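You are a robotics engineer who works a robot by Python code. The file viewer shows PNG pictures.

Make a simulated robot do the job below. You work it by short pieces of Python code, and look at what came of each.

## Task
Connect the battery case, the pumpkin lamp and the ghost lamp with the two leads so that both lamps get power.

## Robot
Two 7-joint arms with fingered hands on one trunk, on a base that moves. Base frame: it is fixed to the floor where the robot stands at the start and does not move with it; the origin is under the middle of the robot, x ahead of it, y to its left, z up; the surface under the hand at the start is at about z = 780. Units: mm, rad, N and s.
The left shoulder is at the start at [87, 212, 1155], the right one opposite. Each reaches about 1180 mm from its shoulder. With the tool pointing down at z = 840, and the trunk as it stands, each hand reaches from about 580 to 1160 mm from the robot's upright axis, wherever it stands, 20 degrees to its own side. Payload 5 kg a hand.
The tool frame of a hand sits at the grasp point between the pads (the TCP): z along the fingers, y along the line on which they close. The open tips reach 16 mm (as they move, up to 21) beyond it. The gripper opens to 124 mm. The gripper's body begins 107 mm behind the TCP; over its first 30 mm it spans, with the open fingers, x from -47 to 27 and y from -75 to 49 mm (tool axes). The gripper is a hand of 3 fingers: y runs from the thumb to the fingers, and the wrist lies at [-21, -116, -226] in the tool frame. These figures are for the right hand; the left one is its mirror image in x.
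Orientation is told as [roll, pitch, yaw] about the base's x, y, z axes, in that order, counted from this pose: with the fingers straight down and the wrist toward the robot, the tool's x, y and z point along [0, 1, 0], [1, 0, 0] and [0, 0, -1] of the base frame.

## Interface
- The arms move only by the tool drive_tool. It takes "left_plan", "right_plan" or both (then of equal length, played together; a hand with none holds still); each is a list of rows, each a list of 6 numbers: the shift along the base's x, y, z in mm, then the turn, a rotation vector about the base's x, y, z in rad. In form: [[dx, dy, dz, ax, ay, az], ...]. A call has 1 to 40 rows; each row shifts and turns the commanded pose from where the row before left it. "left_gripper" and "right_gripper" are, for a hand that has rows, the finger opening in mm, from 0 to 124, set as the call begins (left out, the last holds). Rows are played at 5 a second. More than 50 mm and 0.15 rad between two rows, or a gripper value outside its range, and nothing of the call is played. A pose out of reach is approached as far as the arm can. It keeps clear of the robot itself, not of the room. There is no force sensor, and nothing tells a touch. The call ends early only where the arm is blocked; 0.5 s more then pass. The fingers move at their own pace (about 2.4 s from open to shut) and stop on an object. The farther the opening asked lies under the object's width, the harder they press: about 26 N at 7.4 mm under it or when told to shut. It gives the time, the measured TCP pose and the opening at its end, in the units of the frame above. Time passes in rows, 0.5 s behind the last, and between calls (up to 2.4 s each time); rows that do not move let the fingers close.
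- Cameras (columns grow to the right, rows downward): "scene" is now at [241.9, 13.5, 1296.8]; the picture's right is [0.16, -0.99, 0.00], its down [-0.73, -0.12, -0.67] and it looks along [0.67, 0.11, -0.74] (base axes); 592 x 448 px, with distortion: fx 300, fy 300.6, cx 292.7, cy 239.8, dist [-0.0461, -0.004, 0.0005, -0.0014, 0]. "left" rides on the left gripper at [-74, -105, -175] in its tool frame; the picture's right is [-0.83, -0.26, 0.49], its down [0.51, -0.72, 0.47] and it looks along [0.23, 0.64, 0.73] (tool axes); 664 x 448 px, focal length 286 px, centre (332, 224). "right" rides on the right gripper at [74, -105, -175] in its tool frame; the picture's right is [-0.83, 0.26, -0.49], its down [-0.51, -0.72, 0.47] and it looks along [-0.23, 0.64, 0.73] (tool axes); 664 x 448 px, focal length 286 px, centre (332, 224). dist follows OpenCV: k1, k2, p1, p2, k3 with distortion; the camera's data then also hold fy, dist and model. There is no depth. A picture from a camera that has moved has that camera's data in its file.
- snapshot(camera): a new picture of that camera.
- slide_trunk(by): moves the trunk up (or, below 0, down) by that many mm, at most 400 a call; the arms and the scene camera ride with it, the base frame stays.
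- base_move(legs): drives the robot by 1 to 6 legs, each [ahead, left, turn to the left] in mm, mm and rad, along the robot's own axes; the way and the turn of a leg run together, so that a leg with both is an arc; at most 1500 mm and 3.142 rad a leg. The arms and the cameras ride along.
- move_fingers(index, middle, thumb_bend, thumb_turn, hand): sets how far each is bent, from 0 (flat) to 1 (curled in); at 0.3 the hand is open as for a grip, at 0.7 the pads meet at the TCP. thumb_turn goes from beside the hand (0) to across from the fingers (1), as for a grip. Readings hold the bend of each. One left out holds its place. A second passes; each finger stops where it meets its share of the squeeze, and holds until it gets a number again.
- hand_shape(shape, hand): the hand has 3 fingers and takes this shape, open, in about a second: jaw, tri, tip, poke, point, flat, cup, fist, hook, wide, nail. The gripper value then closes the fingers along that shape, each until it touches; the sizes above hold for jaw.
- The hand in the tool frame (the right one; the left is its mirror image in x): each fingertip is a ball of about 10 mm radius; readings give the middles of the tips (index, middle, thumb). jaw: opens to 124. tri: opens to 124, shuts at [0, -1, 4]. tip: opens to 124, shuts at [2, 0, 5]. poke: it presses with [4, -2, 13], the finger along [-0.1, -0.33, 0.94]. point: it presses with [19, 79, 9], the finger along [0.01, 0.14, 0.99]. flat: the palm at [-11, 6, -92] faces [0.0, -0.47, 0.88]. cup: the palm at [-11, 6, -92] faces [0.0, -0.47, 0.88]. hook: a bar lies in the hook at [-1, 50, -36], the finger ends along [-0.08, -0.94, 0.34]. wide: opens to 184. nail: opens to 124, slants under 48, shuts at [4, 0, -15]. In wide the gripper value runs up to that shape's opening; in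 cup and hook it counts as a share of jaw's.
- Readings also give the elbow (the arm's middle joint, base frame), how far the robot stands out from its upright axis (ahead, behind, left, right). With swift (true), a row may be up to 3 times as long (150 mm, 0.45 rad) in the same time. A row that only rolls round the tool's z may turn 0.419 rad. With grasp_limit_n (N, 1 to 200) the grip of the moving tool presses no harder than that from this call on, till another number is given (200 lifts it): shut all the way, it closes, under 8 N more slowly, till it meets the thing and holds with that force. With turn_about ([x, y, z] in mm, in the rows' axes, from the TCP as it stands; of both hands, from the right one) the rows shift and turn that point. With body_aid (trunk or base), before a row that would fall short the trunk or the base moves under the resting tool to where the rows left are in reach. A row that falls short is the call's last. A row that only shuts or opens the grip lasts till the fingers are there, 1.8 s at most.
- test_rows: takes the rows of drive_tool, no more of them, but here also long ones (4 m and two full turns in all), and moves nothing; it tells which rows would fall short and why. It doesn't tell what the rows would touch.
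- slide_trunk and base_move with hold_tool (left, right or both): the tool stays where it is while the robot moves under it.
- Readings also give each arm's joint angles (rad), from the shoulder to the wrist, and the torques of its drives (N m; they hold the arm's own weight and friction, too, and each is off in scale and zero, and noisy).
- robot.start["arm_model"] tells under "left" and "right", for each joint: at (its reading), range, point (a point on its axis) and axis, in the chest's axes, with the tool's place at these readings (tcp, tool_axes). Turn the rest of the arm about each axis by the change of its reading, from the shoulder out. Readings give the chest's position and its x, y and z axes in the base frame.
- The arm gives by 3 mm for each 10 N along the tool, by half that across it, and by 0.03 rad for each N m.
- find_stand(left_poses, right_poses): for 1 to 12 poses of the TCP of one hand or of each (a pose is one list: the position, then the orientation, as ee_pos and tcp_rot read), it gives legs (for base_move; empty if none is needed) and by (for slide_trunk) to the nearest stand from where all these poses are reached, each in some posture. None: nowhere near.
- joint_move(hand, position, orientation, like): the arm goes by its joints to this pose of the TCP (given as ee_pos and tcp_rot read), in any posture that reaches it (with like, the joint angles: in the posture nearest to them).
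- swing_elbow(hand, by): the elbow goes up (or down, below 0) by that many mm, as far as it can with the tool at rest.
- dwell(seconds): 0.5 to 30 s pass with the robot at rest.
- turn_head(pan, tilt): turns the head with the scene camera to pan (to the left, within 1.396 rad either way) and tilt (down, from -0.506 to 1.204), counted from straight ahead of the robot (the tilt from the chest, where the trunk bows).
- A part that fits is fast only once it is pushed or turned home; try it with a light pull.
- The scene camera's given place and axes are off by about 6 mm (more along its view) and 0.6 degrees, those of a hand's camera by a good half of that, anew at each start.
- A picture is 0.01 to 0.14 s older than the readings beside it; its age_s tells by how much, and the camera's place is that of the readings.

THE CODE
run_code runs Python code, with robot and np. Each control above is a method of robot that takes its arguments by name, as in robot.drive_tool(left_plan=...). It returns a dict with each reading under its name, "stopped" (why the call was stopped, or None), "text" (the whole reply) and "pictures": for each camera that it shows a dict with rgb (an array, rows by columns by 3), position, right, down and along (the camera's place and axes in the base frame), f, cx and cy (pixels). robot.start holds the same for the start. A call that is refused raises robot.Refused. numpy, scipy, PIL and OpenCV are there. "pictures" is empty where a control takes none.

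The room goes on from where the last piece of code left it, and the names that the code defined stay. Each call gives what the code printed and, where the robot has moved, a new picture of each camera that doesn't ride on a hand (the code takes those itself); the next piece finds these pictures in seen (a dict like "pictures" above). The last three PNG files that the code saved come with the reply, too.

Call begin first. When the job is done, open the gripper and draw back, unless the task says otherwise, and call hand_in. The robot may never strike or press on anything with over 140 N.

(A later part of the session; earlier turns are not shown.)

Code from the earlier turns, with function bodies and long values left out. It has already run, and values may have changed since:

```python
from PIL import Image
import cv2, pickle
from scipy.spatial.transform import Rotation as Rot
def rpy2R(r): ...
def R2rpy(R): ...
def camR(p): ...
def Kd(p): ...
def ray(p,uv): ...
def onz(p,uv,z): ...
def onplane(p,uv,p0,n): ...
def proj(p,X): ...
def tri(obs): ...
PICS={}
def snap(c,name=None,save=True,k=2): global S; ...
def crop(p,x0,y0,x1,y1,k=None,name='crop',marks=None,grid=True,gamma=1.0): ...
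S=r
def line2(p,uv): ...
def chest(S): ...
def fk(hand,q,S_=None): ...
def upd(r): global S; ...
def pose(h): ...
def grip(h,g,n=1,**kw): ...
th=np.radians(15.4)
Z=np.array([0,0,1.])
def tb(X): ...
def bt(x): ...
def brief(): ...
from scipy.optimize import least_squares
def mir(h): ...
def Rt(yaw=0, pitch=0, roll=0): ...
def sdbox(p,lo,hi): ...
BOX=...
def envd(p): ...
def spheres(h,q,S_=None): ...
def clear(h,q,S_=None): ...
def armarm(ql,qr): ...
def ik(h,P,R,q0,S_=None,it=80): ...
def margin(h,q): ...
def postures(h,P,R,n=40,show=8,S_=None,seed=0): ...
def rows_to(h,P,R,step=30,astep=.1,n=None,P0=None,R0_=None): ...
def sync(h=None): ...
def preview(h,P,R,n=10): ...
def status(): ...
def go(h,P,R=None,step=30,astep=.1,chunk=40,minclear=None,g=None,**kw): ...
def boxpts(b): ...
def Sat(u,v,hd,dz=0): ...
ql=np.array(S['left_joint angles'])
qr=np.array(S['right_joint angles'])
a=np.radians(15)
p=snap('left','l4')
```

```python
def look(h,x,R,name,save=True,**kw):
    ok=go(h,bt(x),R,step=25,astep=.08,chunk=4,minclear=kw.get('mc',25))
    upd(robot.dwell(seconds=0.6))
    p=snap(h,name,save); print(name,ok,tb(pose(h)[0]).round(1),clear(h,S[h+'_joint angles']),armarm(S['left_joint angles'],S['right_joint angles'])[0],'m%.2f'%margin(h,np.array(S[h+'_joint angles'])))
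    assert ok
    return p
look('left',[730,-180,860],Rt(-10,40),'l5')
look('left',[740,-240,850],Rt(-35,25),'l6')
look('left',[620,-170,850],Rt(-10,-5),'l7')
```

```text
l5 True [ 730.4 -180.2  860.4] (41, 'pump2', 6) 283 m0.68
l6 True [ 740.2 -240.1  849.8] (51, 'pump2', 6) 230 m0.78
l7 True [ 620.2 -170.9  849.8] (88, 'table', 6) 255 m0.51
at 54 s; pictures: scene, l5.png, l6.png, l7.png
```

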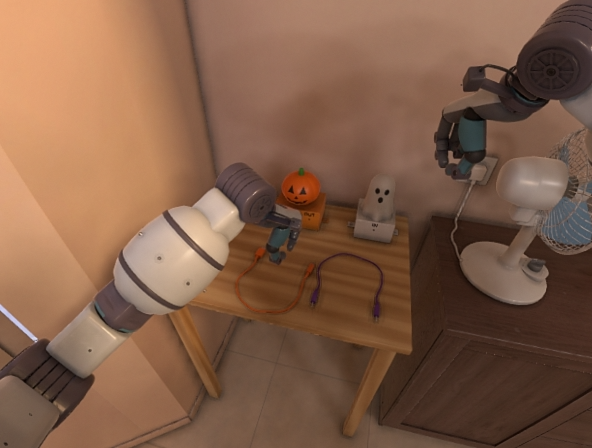

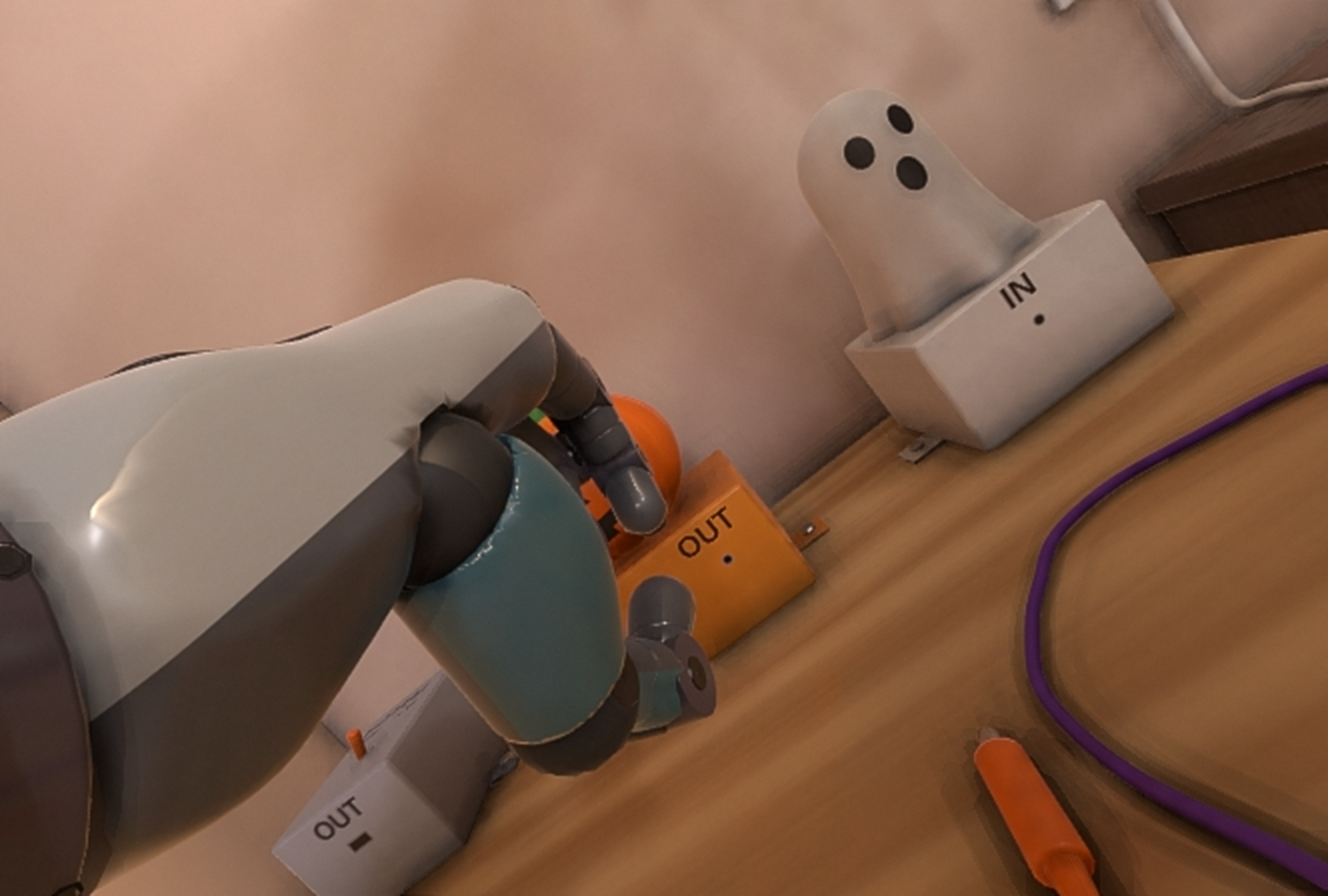

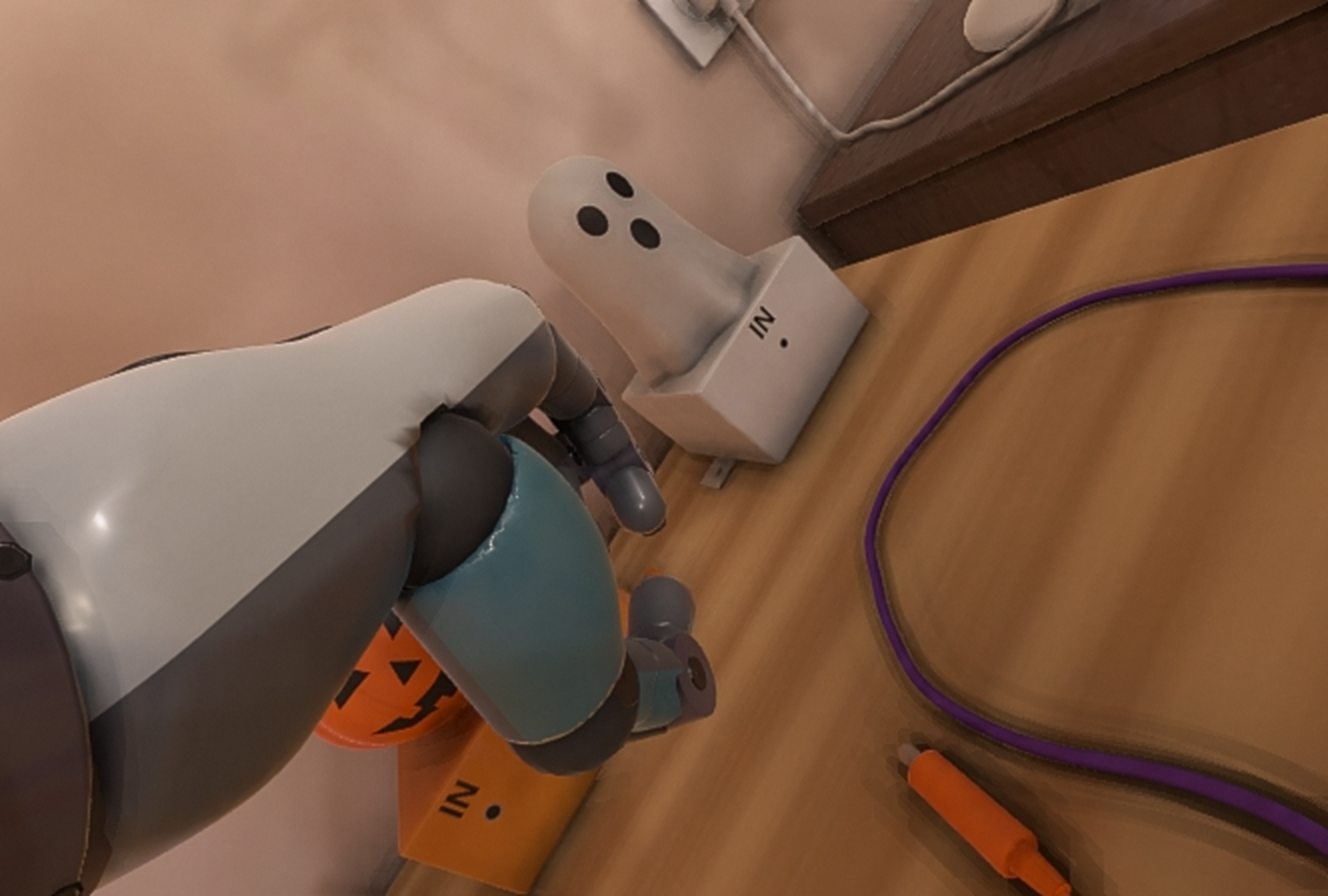

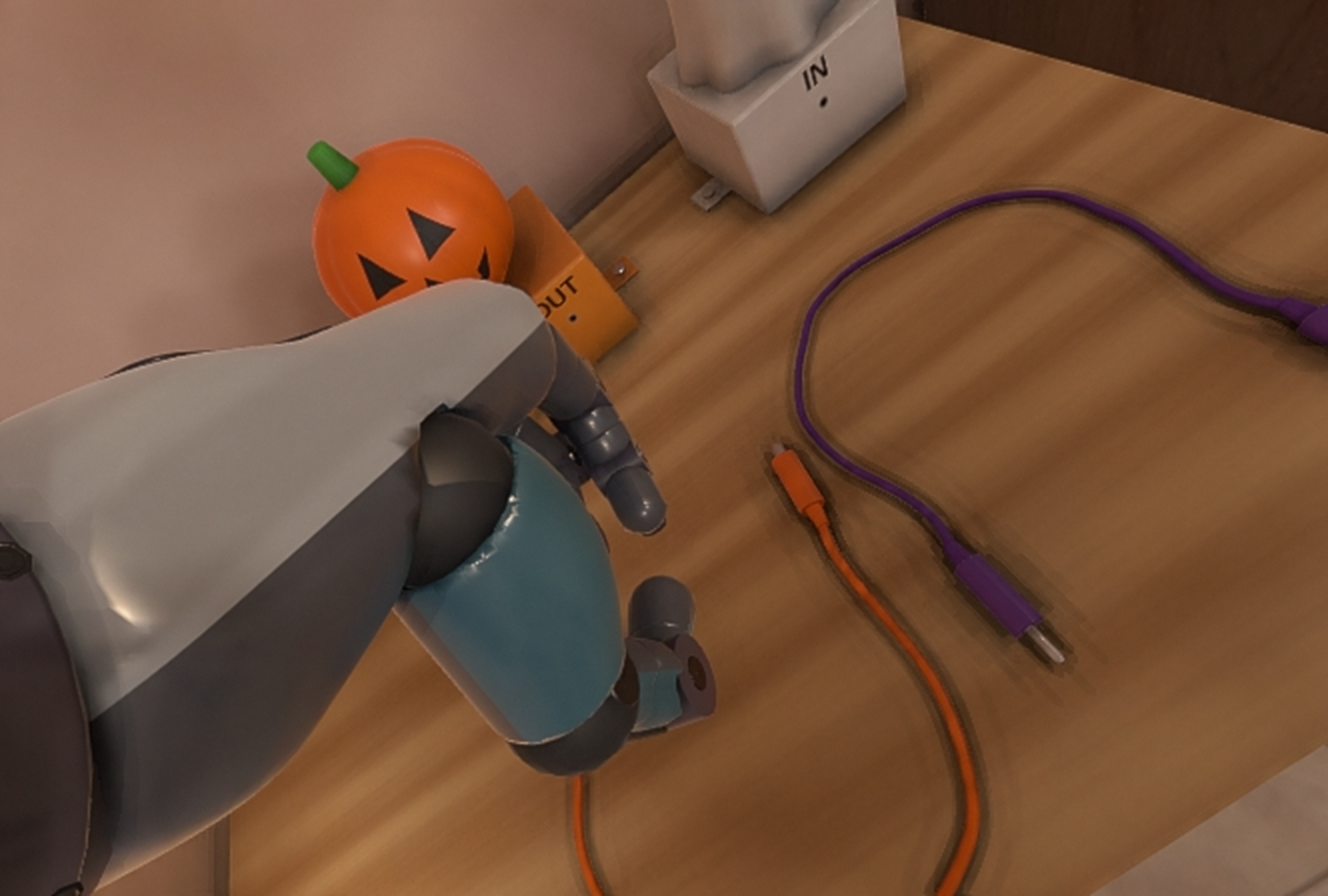

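```python
crop(PICS['l5'],130,350,240,448,name='c1',gamma=.7)
crop(PICS['l7'],460,255,550,345,name='c2',gamma=.7)
crop(PICS['l6'],440,360,545,448,name='c3',gamma=.7)
```

```text
at 54 s; pictures: c1.png, c2.png, c3.png
```

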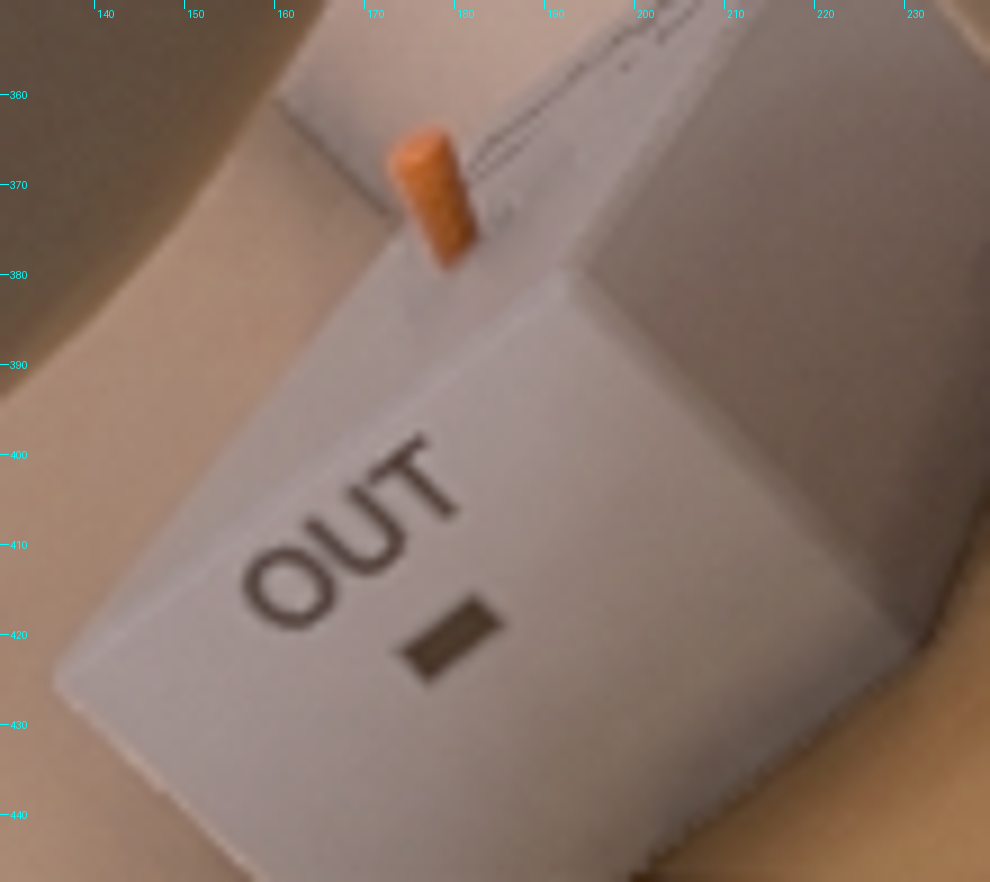

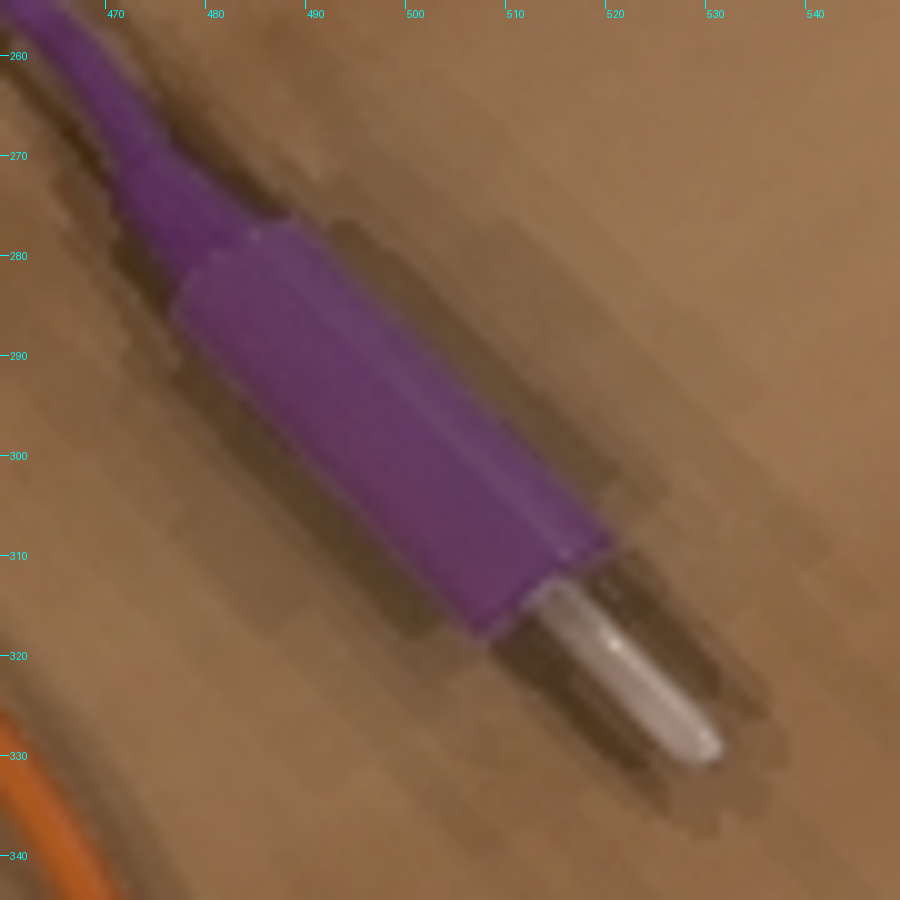

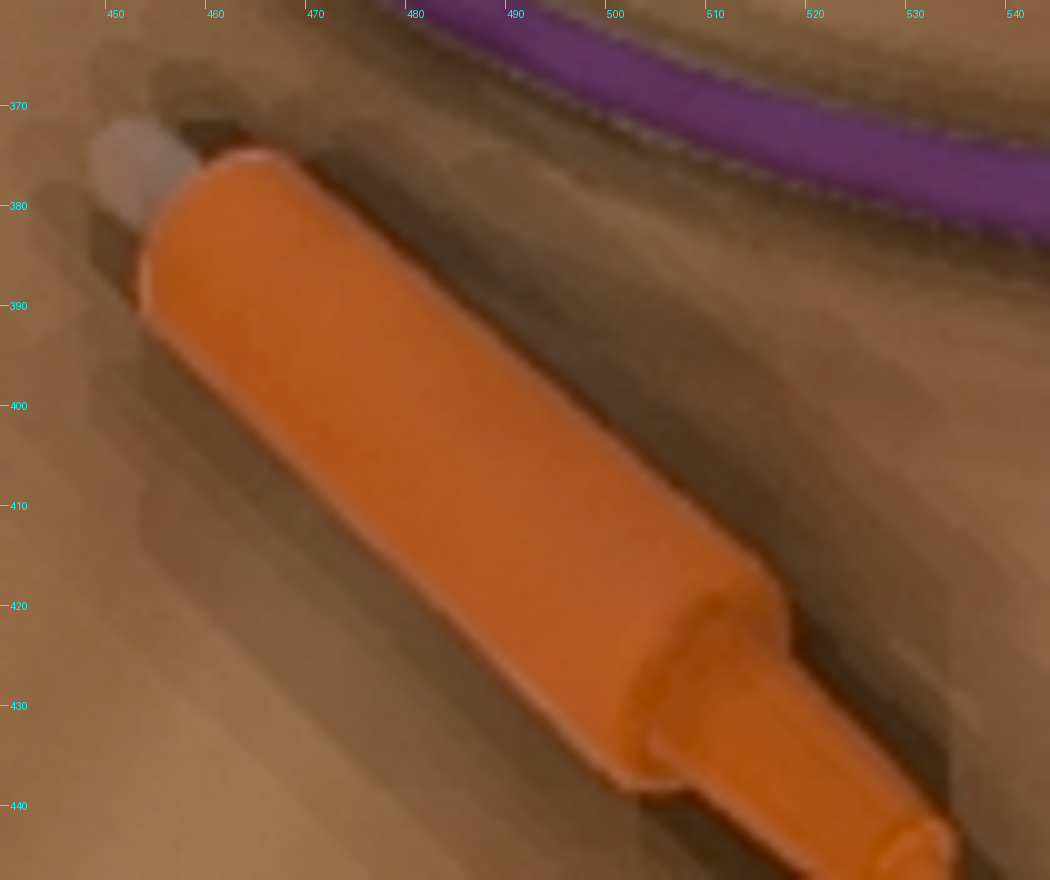

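```python
look('left',[560,-40,880],Rt(-25,35),'l8')
Pn,Rn=bt([690,-380,900]),Rt(-90,20)
preview('right',Pn,Rn)
print(robot.test_rows(right_plan=rows_to('right',Pn,Rn))['text'])
```

```text
l8 True [561.2 -41.  880.8] (89, 'lwall', 21) 415 m0.41
 0.1 True [ 1.6   0.99 -0.84  2.1  -2.23  1.65 -2.1 ] m0.35 (103, 'fan', 17) aa 384
 0.2 True [ 1.57  0.95 -0.87  2.12 -2.35  1.73 -1.9 ] m0.28 (111, 'fan', 17) aa 352
 0.3 True [ 1.55  0.9  -0.9   2.12 -2.46  1.82 -1.72] m0.19 (120, 'fan', 17) aa 323
 0.4 True [ 1.53  0.84 -0.93  2.1  -2.55  1.91 -1.54] m0.09 (126, 'ghost2', 6) aa 298
 0.5 True [ 1.56  0.81 -1.02  2.07 -2.59  1.99 -1.33] m0.02 (115, 'ghost2', 6) aa 276
 0.6 True [ 1.74  0.8  -1.3   2.03 -2.48  1.99 -1.  ] m0.02 (107, 'ghost2', 6) aa 258
 0.7 True [ 1.88  0.76 -1.51  1.97 -2.36  1.98 -0.71] m0.03 (93, 'fan', 14) aa 245
 0.8 True [ 1.95  0.7  -1.63  1.9  -2.25  1.98 -0.46] m0.02 (82, 'fan', 14) aa 212
 0.9 True [ 1.98  0.63 -1.71  1.82 -2.15  1.99 -0.25] m0.02 (82, 'fan', 14) aa 183
 1.0 True [ 1.97  0.58 -1.74  1.74 -2.07  1.99 -0.06] m0.02 (89, 'fan', 14) aa 158
every row is in reach
right fingertips at the last pose, as now bent (base frame): [[771.0, -197.0, 916.0], [734.0, -187.0, 949.0], [759.0, -168.0, 916.0]]
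at 58 s; pictures: scene, l8.png
```

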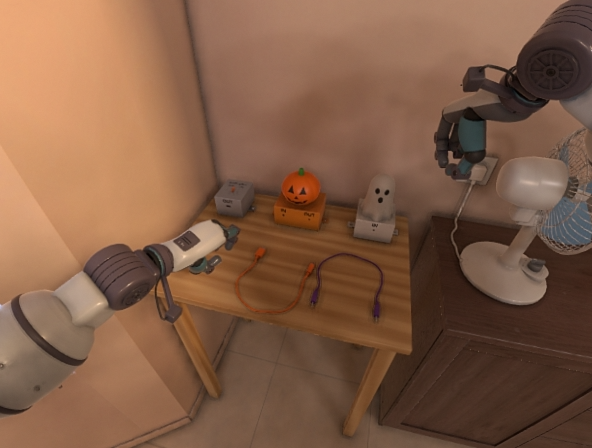

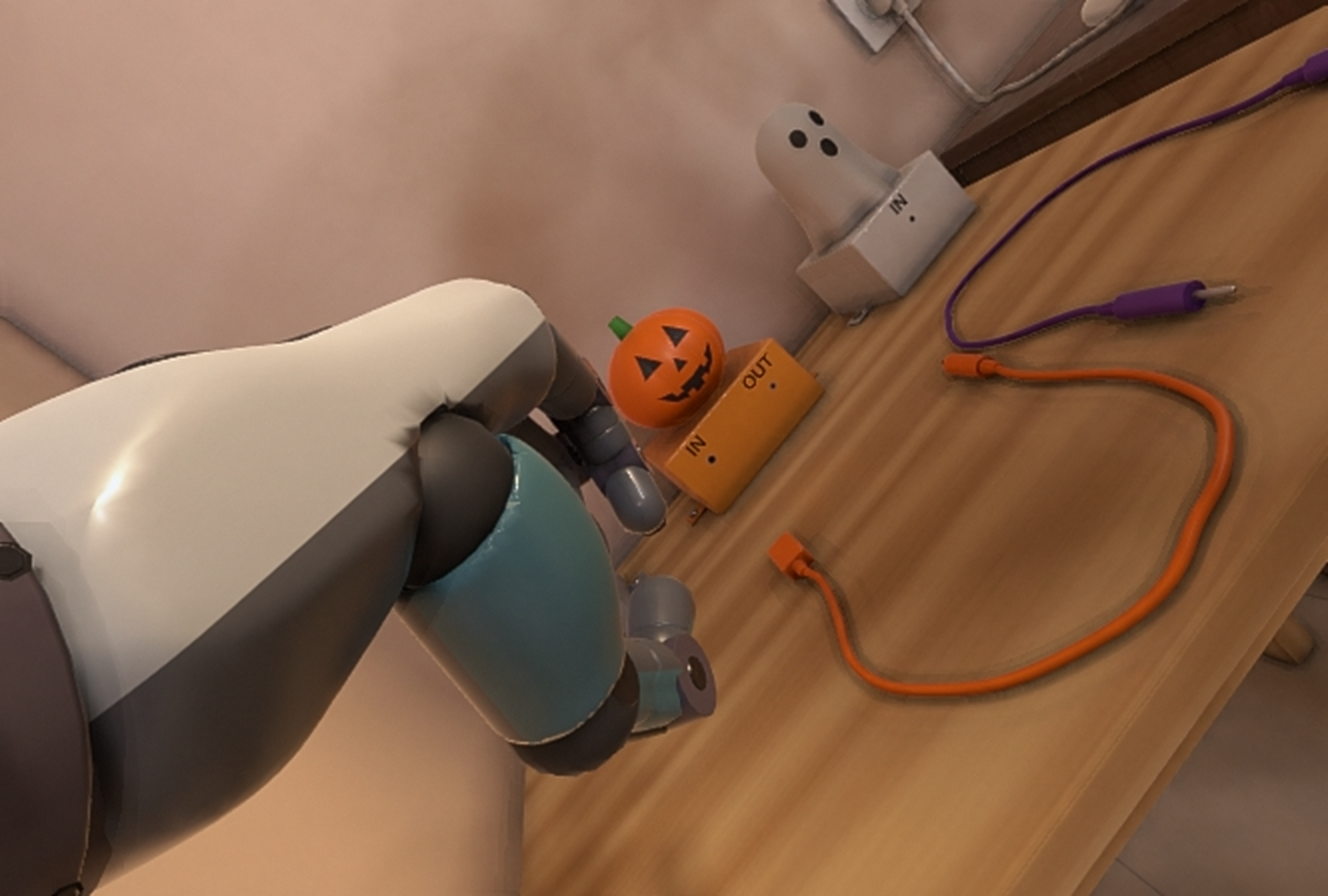

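```python
look('right',[660,-400,930],Rt(0,25),'r4')
look('right',[700,-300,870],Rt(-10,30),'r5')
look('right',[640,-270,860],Rt(-60,10),'r6')
p=snap('left','l9');status()
```

```text
r4 True [ 661.5 -400.8  928.7] (110, 'ghost2', 6) 218 m0.00
r5 True [ 699.7 -300.1  870. ] (79, 'ghost2', 6) 89 m-0.00
r6 True [ 639.4 -270.4  860.4] (94, 'table', 8) 62 m0.22
left [560.9 -41.1 879.9] gap 19.5 elb [-43. 212. 939.] q [ 0.8   0.88 -0.56  2.1   0.53 -0.6   0.16] m0.41 (87, 'lwall', 21)
right [ 639.4 -270.4  860.4] gap 10.3 elb [ 515. -586. 1246.] q [ 2.1   0.36 -1.99  1.74 -2.02  1.79 -0.36] m0.22 (94, 'table', 8)
aa 62 t 71.5
at 71 s; pictures: scene, r5.png, r6.png, l9.png
```

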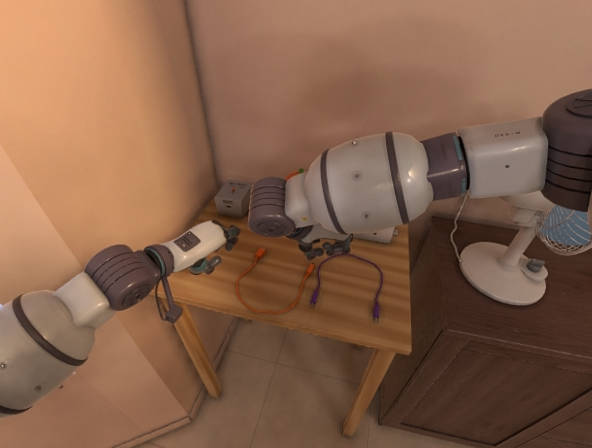

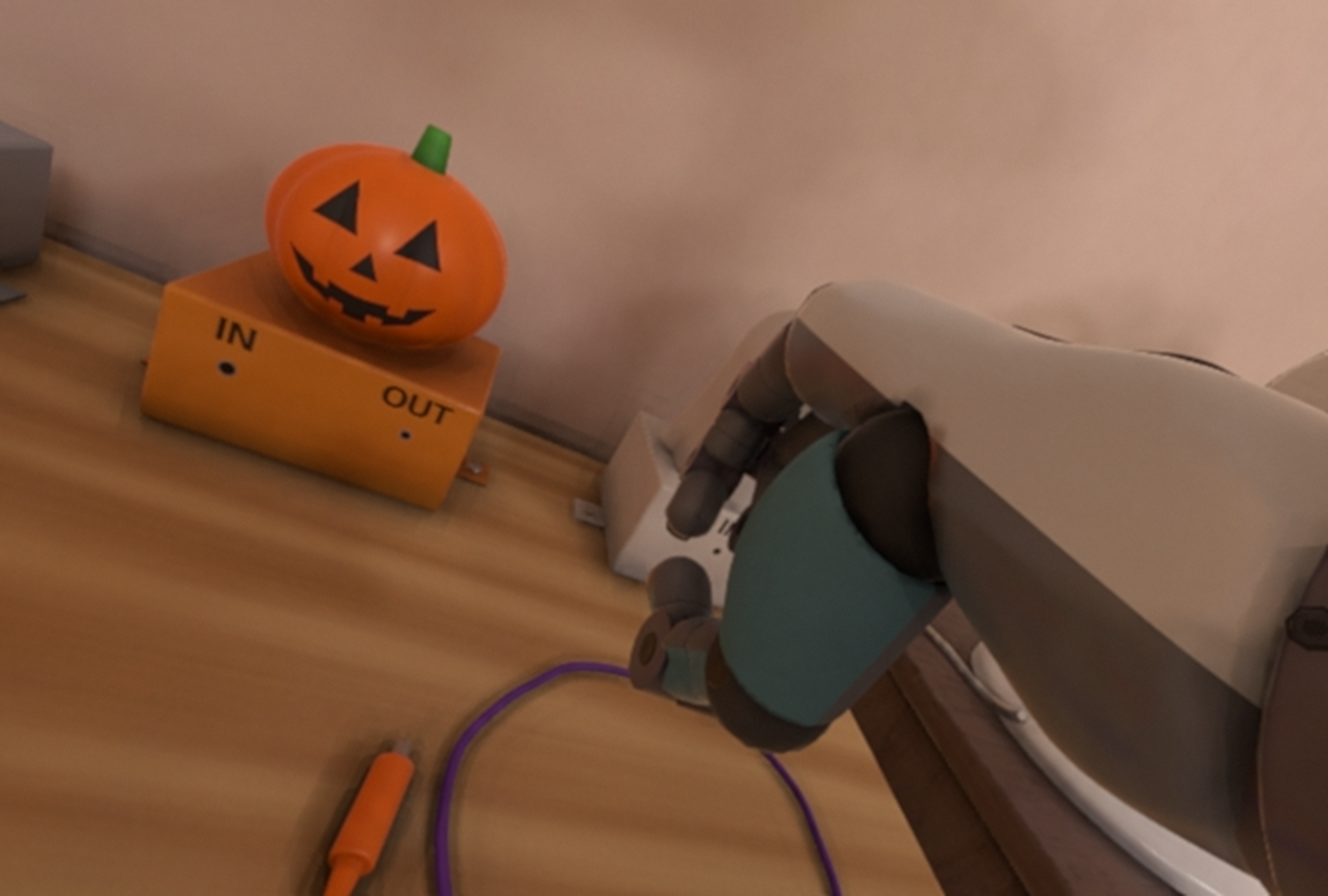

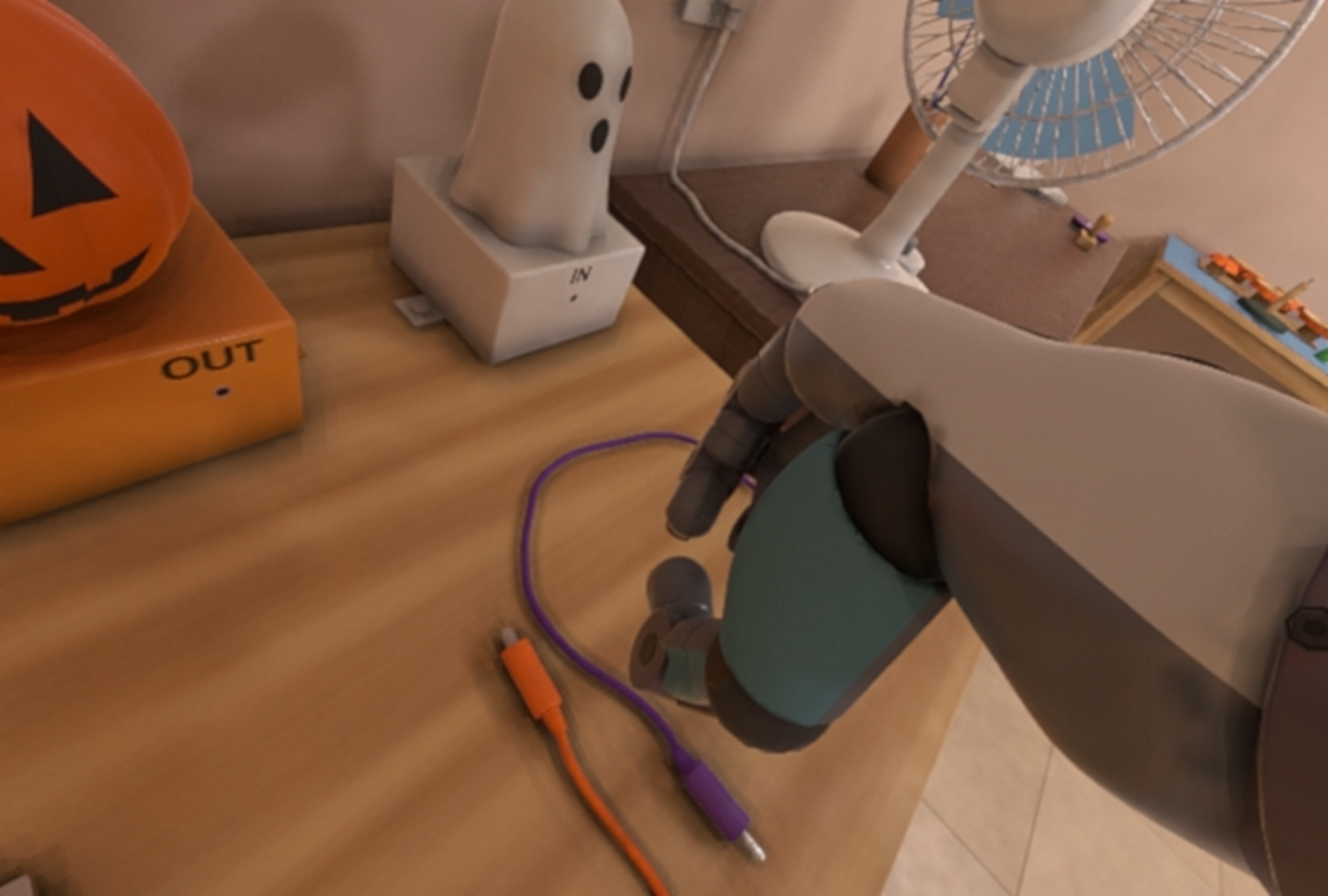

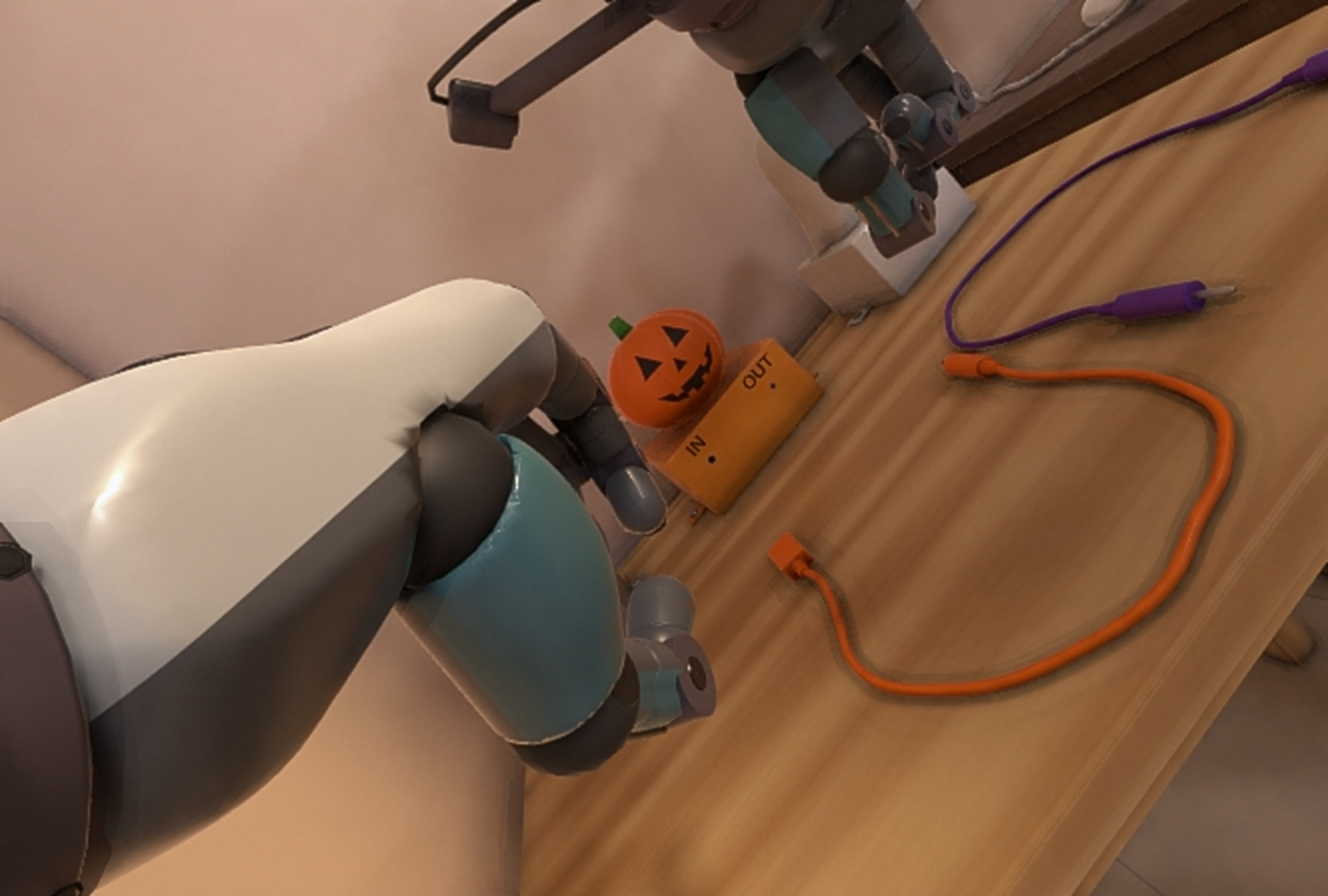

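```python
print(PICS['l4']['S'].keys(), PICS['l4']['S'].get('taken'))
def gray(p): return p['rgb'].astype(float).mean(2)
from scipy import ndimage as ndi
def blob(p,uv,rad):
    g=p['rgb'].astype(float)[...,0]*.6+p['rgb'][...,1]*.4
    r=int(np.ceil(rad*1.5+4));x,y=int(round(uv[0])),int(round(uv[1]))
    if x-r<0 or y-r<0 or x+r>=g.shape[1] or y+r>=g.shape[0]: return None
    w=g[y-r:y+r+1,x-r:x+r+1]
    k=8;W=cv2.resize(w,None,fx=k,fy=k,interpolation=cv2.INTER_CUBIC)
    yy,xx=np.mgrid[:W.shape[0],:W.shape[1]];xs=(xx+.5)/k-.5+x-r;ys=(yy+.5)/k-.5+y-r
    d=np.hypot(xs-uv[0],ys-uv[1]);near=d<max(2.5,rad*.6)
    i=np.argmin(np.where(near,ndi.gaussian_filter(W,k*.5),1e9));lo=W.flat[i]
    bg=np.percentile(W[d>rad*1.1],60)
    thr=(lo+bg)/2;lab,n=ndi.label(W<thr)
    if lab.flat[i]==0: return None
    m=lab==lab.flat[i]
    if m[0].any() or m[-1].any() or m[:,0].any() or m[:,-1].any(): return None
    return np.array([xs[m].mean(),ys[m].mean()]),np.sqrt(m.sum()/np.pi)/k,bg-lo
F={}
F['gIN']=tri([(PICS['l5'],(519.3,159.5)),(PICS['l7'],(411.5,50.5)),(PICS['l6'],(391.5,171)),(PICS['r6'],(286.5,149))])
F['pOUT']=tri([(PICS['l4'],(490.7,228.5)),(PICS['l7'],(286,158.5)),(PICS['r6'],(111,195.5)),(PICS['r5'],(202,217))])
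F['pIN']=tri([(PICS['l4'],(422.3,264.5)),(PICS['l6'],(245.7,405.7)),(PICS['l8'],(355.5,229.5)),(PICS['r5'],(113,184))])
F['bOUT']=tri([(PICS['l5'],(179.7,420.6)),(PICS['r3'],(56.5,64.5))])
F['gL']=tri([(PICS['l5'],(429,76)),(PICS['l4'],(612,19.5)),(PICS['l3'],(613,145))])
F['gR']=tri([(PICS['l5'],(450,59)),(PICS['l6'],(309.5,92)),(PICS['l3'],(646,133))])
F['gM']=tri([(PICS['l5'],(455.5,86)),(PICS['l4'],(639,34)),(PICS['l3'],(631.5,161))])
F['pN']=tri([(PICS['l4'],(425.5,192.5)),(PICS['r5'],(182,134)),(PICS['l3'],(418.5,258))])
for k,v in F.items(): print(k,tb(v[0]),v[1])
```

```text
dict_keys(['stopped', 'taken']) 
gIN [ 814.997 -382.486  814.985] [array([-0.3, -0.6]), array([-1.4, -0.7]), array([ 1.2, -1.8]), array([-1.1,  1.8])]
pOUT [ 812.523 -190.838  816.213] [array([-1.8, -1.5]), array([ 0.2, -1. ]), array([-0.1,  1.6]), array([-0.6,  1.7])]
pIN [ 808.298 -109.048  817.442] [array([-1.9, -0.5]), array([ 2. , -2.2]), array([-0.1, -1. ]), array([-3.3,  1.3])]
bOUT [807.631  74.064 817.401] [array([ 0.7, -0.4]), array([-0.6, -0.3])]
gL [ 832.581 -367.462  931.635] [array([0.3, 0.4]), array([ 0.3, -0.8]), array([-0.6,  0.1])]
gR [ 832.454 -391.42   932.131] [array([-1. ,  0.1]), array([ 1.4, -0.8]), array([-1.3,  0.1])]
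gM [ 827.747 -379.574  907.839] [array([0. , 0.4]), array([ 0.9, -0.7]), array([-0.7, -0.1])]
pN [ 800.874 -151.938  891.225] [array([-0.3, -1.7]), array([-1.4,  1.8]), array([-0.3, -0.2])]
at 71 s; pictures: none, as the robot has not moved
```

```python
PT={k:v[0] for k,v in F.items()}
RADS=dict(gIN=2.2,pOUT=2.2,pIN=3.2,bOUT=5.5,gL=8,gR=8,gM=9,pN=6)
def camof(name): return 'left' if name[0]=='l' else 'right'
CAL={'left':np.zeros(6),'right':np.zeros(6)}
def corr(p,c,d=None):
    q=dict(p);R=camR(p);c=np.array(c)
    if d is not None: c=c+d
    Rn=R@Rot.from_rotvec(c[3:]).as_matrix()
    q['position']=np.array(p['position'])+R@c[:3];q['right'],q['down'],q['along']=Rn.T
    return q
DP={}
def C(name,own=True): return corr(PICS[name],CAL[camof(name)],DP.get(name) if own else None)
def pj(p,X):
    Xc=(np.array(X)-p['position'])@camR(p); return Xc[...,:2]/Xc[...,2:]*p['f']+np.array([p['cx'],p['cy']])
OBS={}
def detect(names,tol=4,show=True):
    tiles=[]
    for n in names:
        p=C(n);OBS[n]={}
        for k,X in PT.items():
            if k not in RADS: continue
            z=(X-p['position'])@p['along']
            if z<50: continue
            uv=pj(p,X);rad=RADS[k]*p['f']/z
            b=blob(p,uv,rad)
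            if b is None: continue
            if np.linalg.norm(b[0]-uv)<tol and .35*rad<b[1]<1.35*rad and b[2]>15:
                OBS[n][k]=b[0]
                r=int(rad*2+5);x,y=np.round(b[0]).astype(int)
                im=crop(p,x-r,y-r,x+r,y+r,k=6,name=None,marks=b[0],grid=False).resize((96,96))
                from PIL import ImageDraw
                ImageDraw.Draw(im).text((1,1),n+' '+k,fill=(0,255,255));tiles.append(im)
    if show and tiles:
        W=12;H=(len(tiles)+W-1)//W;M=Image.new('RGB',(96*W,96*H))
        for i,t in enumerate(tiles): M.paste(t,(96*(i%W),96*(i//W)))
        M.save('tiles.png')
names=['l0','l1','l2','l3','l4','l5','l6','l7','l8','r0','r1','r3','r4','r5','r6']
detect(names,tol=5)
```

```text
at 71 s; pictures: tiles.png
```

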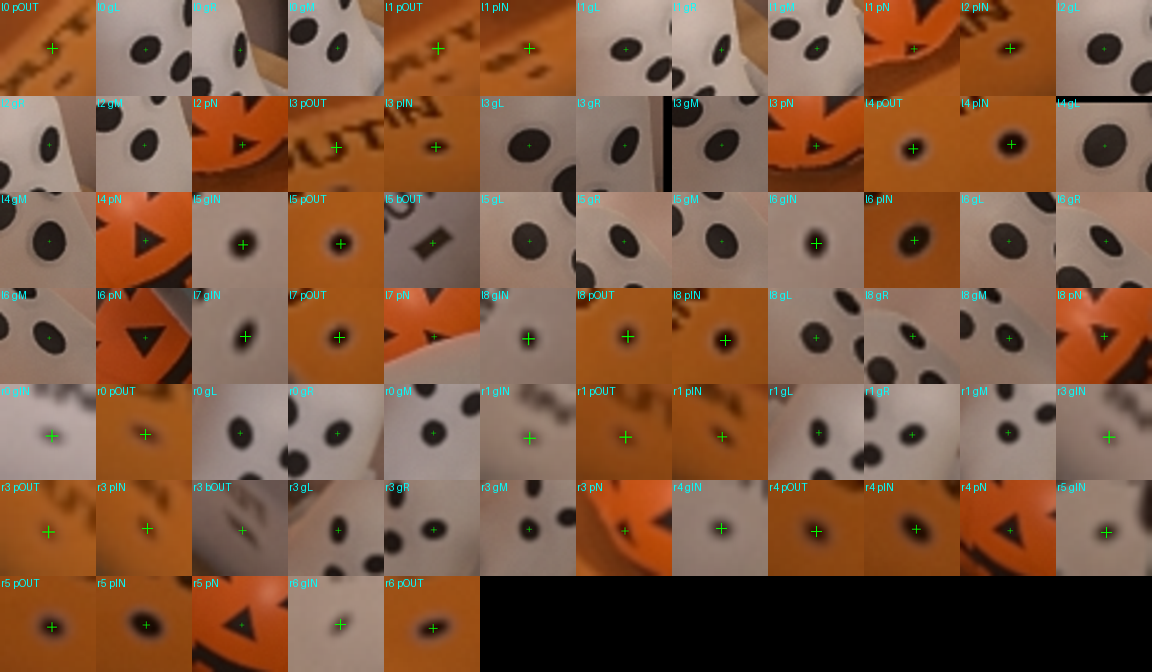

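```python
for n,k in [('l0','pOUT'),('l1','pOUT'),('l1','pIN'),('l1','pN'),('l7','pN')]: OBS[n].pop(k,None)
def bundle(names=None,st=0.6,sr=0.0015,sp=0.25,verbose=True):
    names=[n for n in (names or OBS) if OBS[n]]
    keys=[k for k in PT if sum(k in OBS[n] for n in names)>=2]
    x0=np.r_[CAL['left'],CAL['right'],np.ravel([PT[k] for k in keys]),np.zeros(6*len(names))]
    def un(x): return {'left':x[:6],'right':x[6:12]},dict(zip(keys,x[12:12+3*len(keys)].reshape(-1,3))),dict(zip(names,x[12+3*len(keys):].reshape(-1,6)))
    def res(x,det=False):
        cal,pt,dp=un(x);r=[];D={}
        for n in names:
            p=corr(PICS[n],cal[camof(n)],dp[n])
            ks=[k for k in OBS[n] if k in pt]
            if ks:
                e=pj(p,np.array([pt[k] for k in ks]))-np.array([OBS[n][k] for k in ks]);r+=list(e.ravel()/sp);D[n]=dict(zip(ks,e.round(2)))
            r+=list(dp[n][:3]/st)+list(dp[n][3:]/sr)
        for c in cal.values(): r+=list(c[:3]/3)+list(c[3:]/.006)
        return D if det else np.array(r)
    sol=least_squares(res,x0,x_scale='jac',loss='soft_l1',f_scale=2)
    cal,pt,dp=un(sol.x);CAL.update(cal);PT.update(pt);DP.update(dp)
    cov=np.linalg.inv(sol.jac.T@sol.jac);sd=np.sqrt(np.diag(cov))
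    if verbose:
        for c,i in (('left',0),('right',6)): print(c,cal[c][:3],cal[c][3:]*1000,'sd',sd[i:i+3].round(2),(sd[i+3:i+6]*1000).round(1))
        for i,k in enumerate(keys): print(k,tb(pt[k]).round(2),sd[12+3*i:15+3*i].round(2))
        D=res(sol.x,True)
        for n in names: print(n,dp[n][:3].round(2),(dp[n][3:]*1000).round(1),'max px',max([np.abs(v).max() for v in D.get(n,{0:0}).values()]))
bundle()
```

```text
left [-2.961 -2.173  1.617] [ 4.486  5.113 -5.529] sd [0.92 1.01 0.92] [2. 2. 2.]
right [-0.628  0.006  0.767] [-0.673  2.219 -0.617] sd [1.25 1.01 0.97] [2.3 2.2 2.1]
gIN [ 811.91 -380.78  820.47] [0.71 0.84 0.99]
pOUT [ 809.55 -191.22  820.6 ] [0.7  0.78 0.93]
pIN [ 808.32 -111.47  820.66] [0.79 0.83 0.94]
bOUT [806.01  67.7  821.02] [1.12 1.75 1.24]
gL [ 835.24 -368.25  936.1 ] [0.63 0.84 0.99]
gR [ 835.56 -392.99  936.01] [0.65 0.86 1.01]
gM [ 830.65 -380.58  912.18] [0.64 0.85 0.99]
pN [ 806.4  -151.47  892.02] [0.72 0.79 0.91]
l0 [-0.26  0.05  0.18] [-0.1 -0.7 -0.1] max px 0.09
l1 [ 0.09 -0.05 -0.06] [ 0.1  0.3 -0.1] max px 0.05
l2 [-0.27  0.14 -0.2 ] [-0.4 -0.4 -0.1] max px 0.12
l3 [ 0.12 -0.19 -0.18] [-0.3  0.7 -0.4] max px 7.51
l4 [0.1  0.11 0.34] [-0.2 -0.2  0.1] max px 0.16
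l5 [-0.11  0.38  0.44] [-0.2  0.  -0.1] max px 0.09
l6 [ 0.18 -0.42 -0.45] [0.9 0.5 1.1] max px 0.13
l7 [0.16 0.15 0.05] [-0.3  0.4 -0.1] max px 0.06
l8 [-0.13 -0.25 -0.06] [ 0.9 -0.4 -0.6] max px 0.06
r0 [-0.37 -0.29  0.19] [ 0.7 -0.2  0. ] max px 0.14
r1 [0.22 0.19 0.01] [-0.3  0.3 -0.2] max px 0.12
r3 [0.1  0.03 0.12] [ 0.4  0.1 -0.5] max px 0.17
r4 [-0.22  0.63  0.05] [-1.6 -0.4 -0. ] max px 0.12
r5 [-0.03 -0.47 -0.31] [ 0.9 -0.3  0.1] max px 0.11
r6 [ 0.27 -0.06 -0.03] [-0.3  0.6  0.6] max px 0.11
at 71 s; pictures: none, as the robot has not moved
```

```python
for k in list(OBS['l3']):
    if np.linalg.norm(pj(C('l3'),PT[k])-OBS['l3'][k])>2: print('drop',k);OBS['l3'].pop(k)
bundle(verbose=False)
th=np.radians(16.15)
U=np.array([np.cos(th),np.sin(th),0]);V=np.array([-np.sin(th),np.cos(th),0]);T=np.array([U,V,Z]).T
for k in PT: print(k,tb(PT[k]).round(2))
def sheet(items,name='sheet',size=400,cols=3,gamma=.75,marks=None,lines=None):
    from PIL import ImageDraw
    H=(len(items)+cols-1)//cols;M=Image.new('RGB',(size*min(cols,len(items)),size*H))
    for i,(n,X,rmm) in enumerate(items):
        p=C(n);uv=pj(p,X);z=(np.array(X)-p['position'])@p['along'];r=int(rmm*p['f']/z*1.1)
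        k=max(1,size//(2*r));r=size//(2*k);x,y=np.round(uv).astype(int)
        im=crop(p,x-r,y-r,x+r,y+r,k=k,name=None,gamma=gamma,marks=None if marks is None else pj(p,marks))
        d=ImageDraw.Draw(im)
        if lines is not None:
            for pl in lines(n,p):
                d.line([((a-(x-r)+.5)*k,(b-(y-r)+.5)*k) for a,b in pl],fill=(0,255,0))
        d.text((size-60,size-30),n,fill=(255,255,0));M.paste(im,(size*(i%cols),size*(i//cols)))
    M.save(name+'.png')
usb=onz(C('l4'),(456,405),788);bar=onz(C('l6'),(483,405),786);pa=onz(C('l7'),(500,298),786);pb=onz(C('r3'),(142,385),786)
print(tb(usb),tb(bar),tb(pa),tb(pb))
sheet([(n,usb,32) for n in ['l3','l4','l8','r3','r4','l2']],'c1')
sheet([(n,bar,32) for n in ['l5','l6','l7','r5','r6','r4']],'c2')
sheet([(n,pa,32) for n in ['l7','l8','r6']]+[(n,pb,32) for n in ['r0','r1','r3']],'c3')
```

```text
drop pOUT
gIN [ 806.87 -391.38  820.55]
pOUT [ 806.8  -201.88  820.7 ]
pIN [ 807.03 -122.03  820.59]
bOUT [806.97  57.14 820.93]
gL [ 830.39 -379.17  936.19]
gR [ 830.38 -403.91  936.11]
gM [ 825.66 -391.44  912.26]
pN [ 804.57 -162.01  891.99]
[669.797 -94.325 788.   ] [ 645.927 -240.892  786.   ] [ 557.045 -270.791  786.   ] [ 556.665 -419.662  786.   ]
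at 71 s; pictures: c1.png, c2.png, c3.png
```

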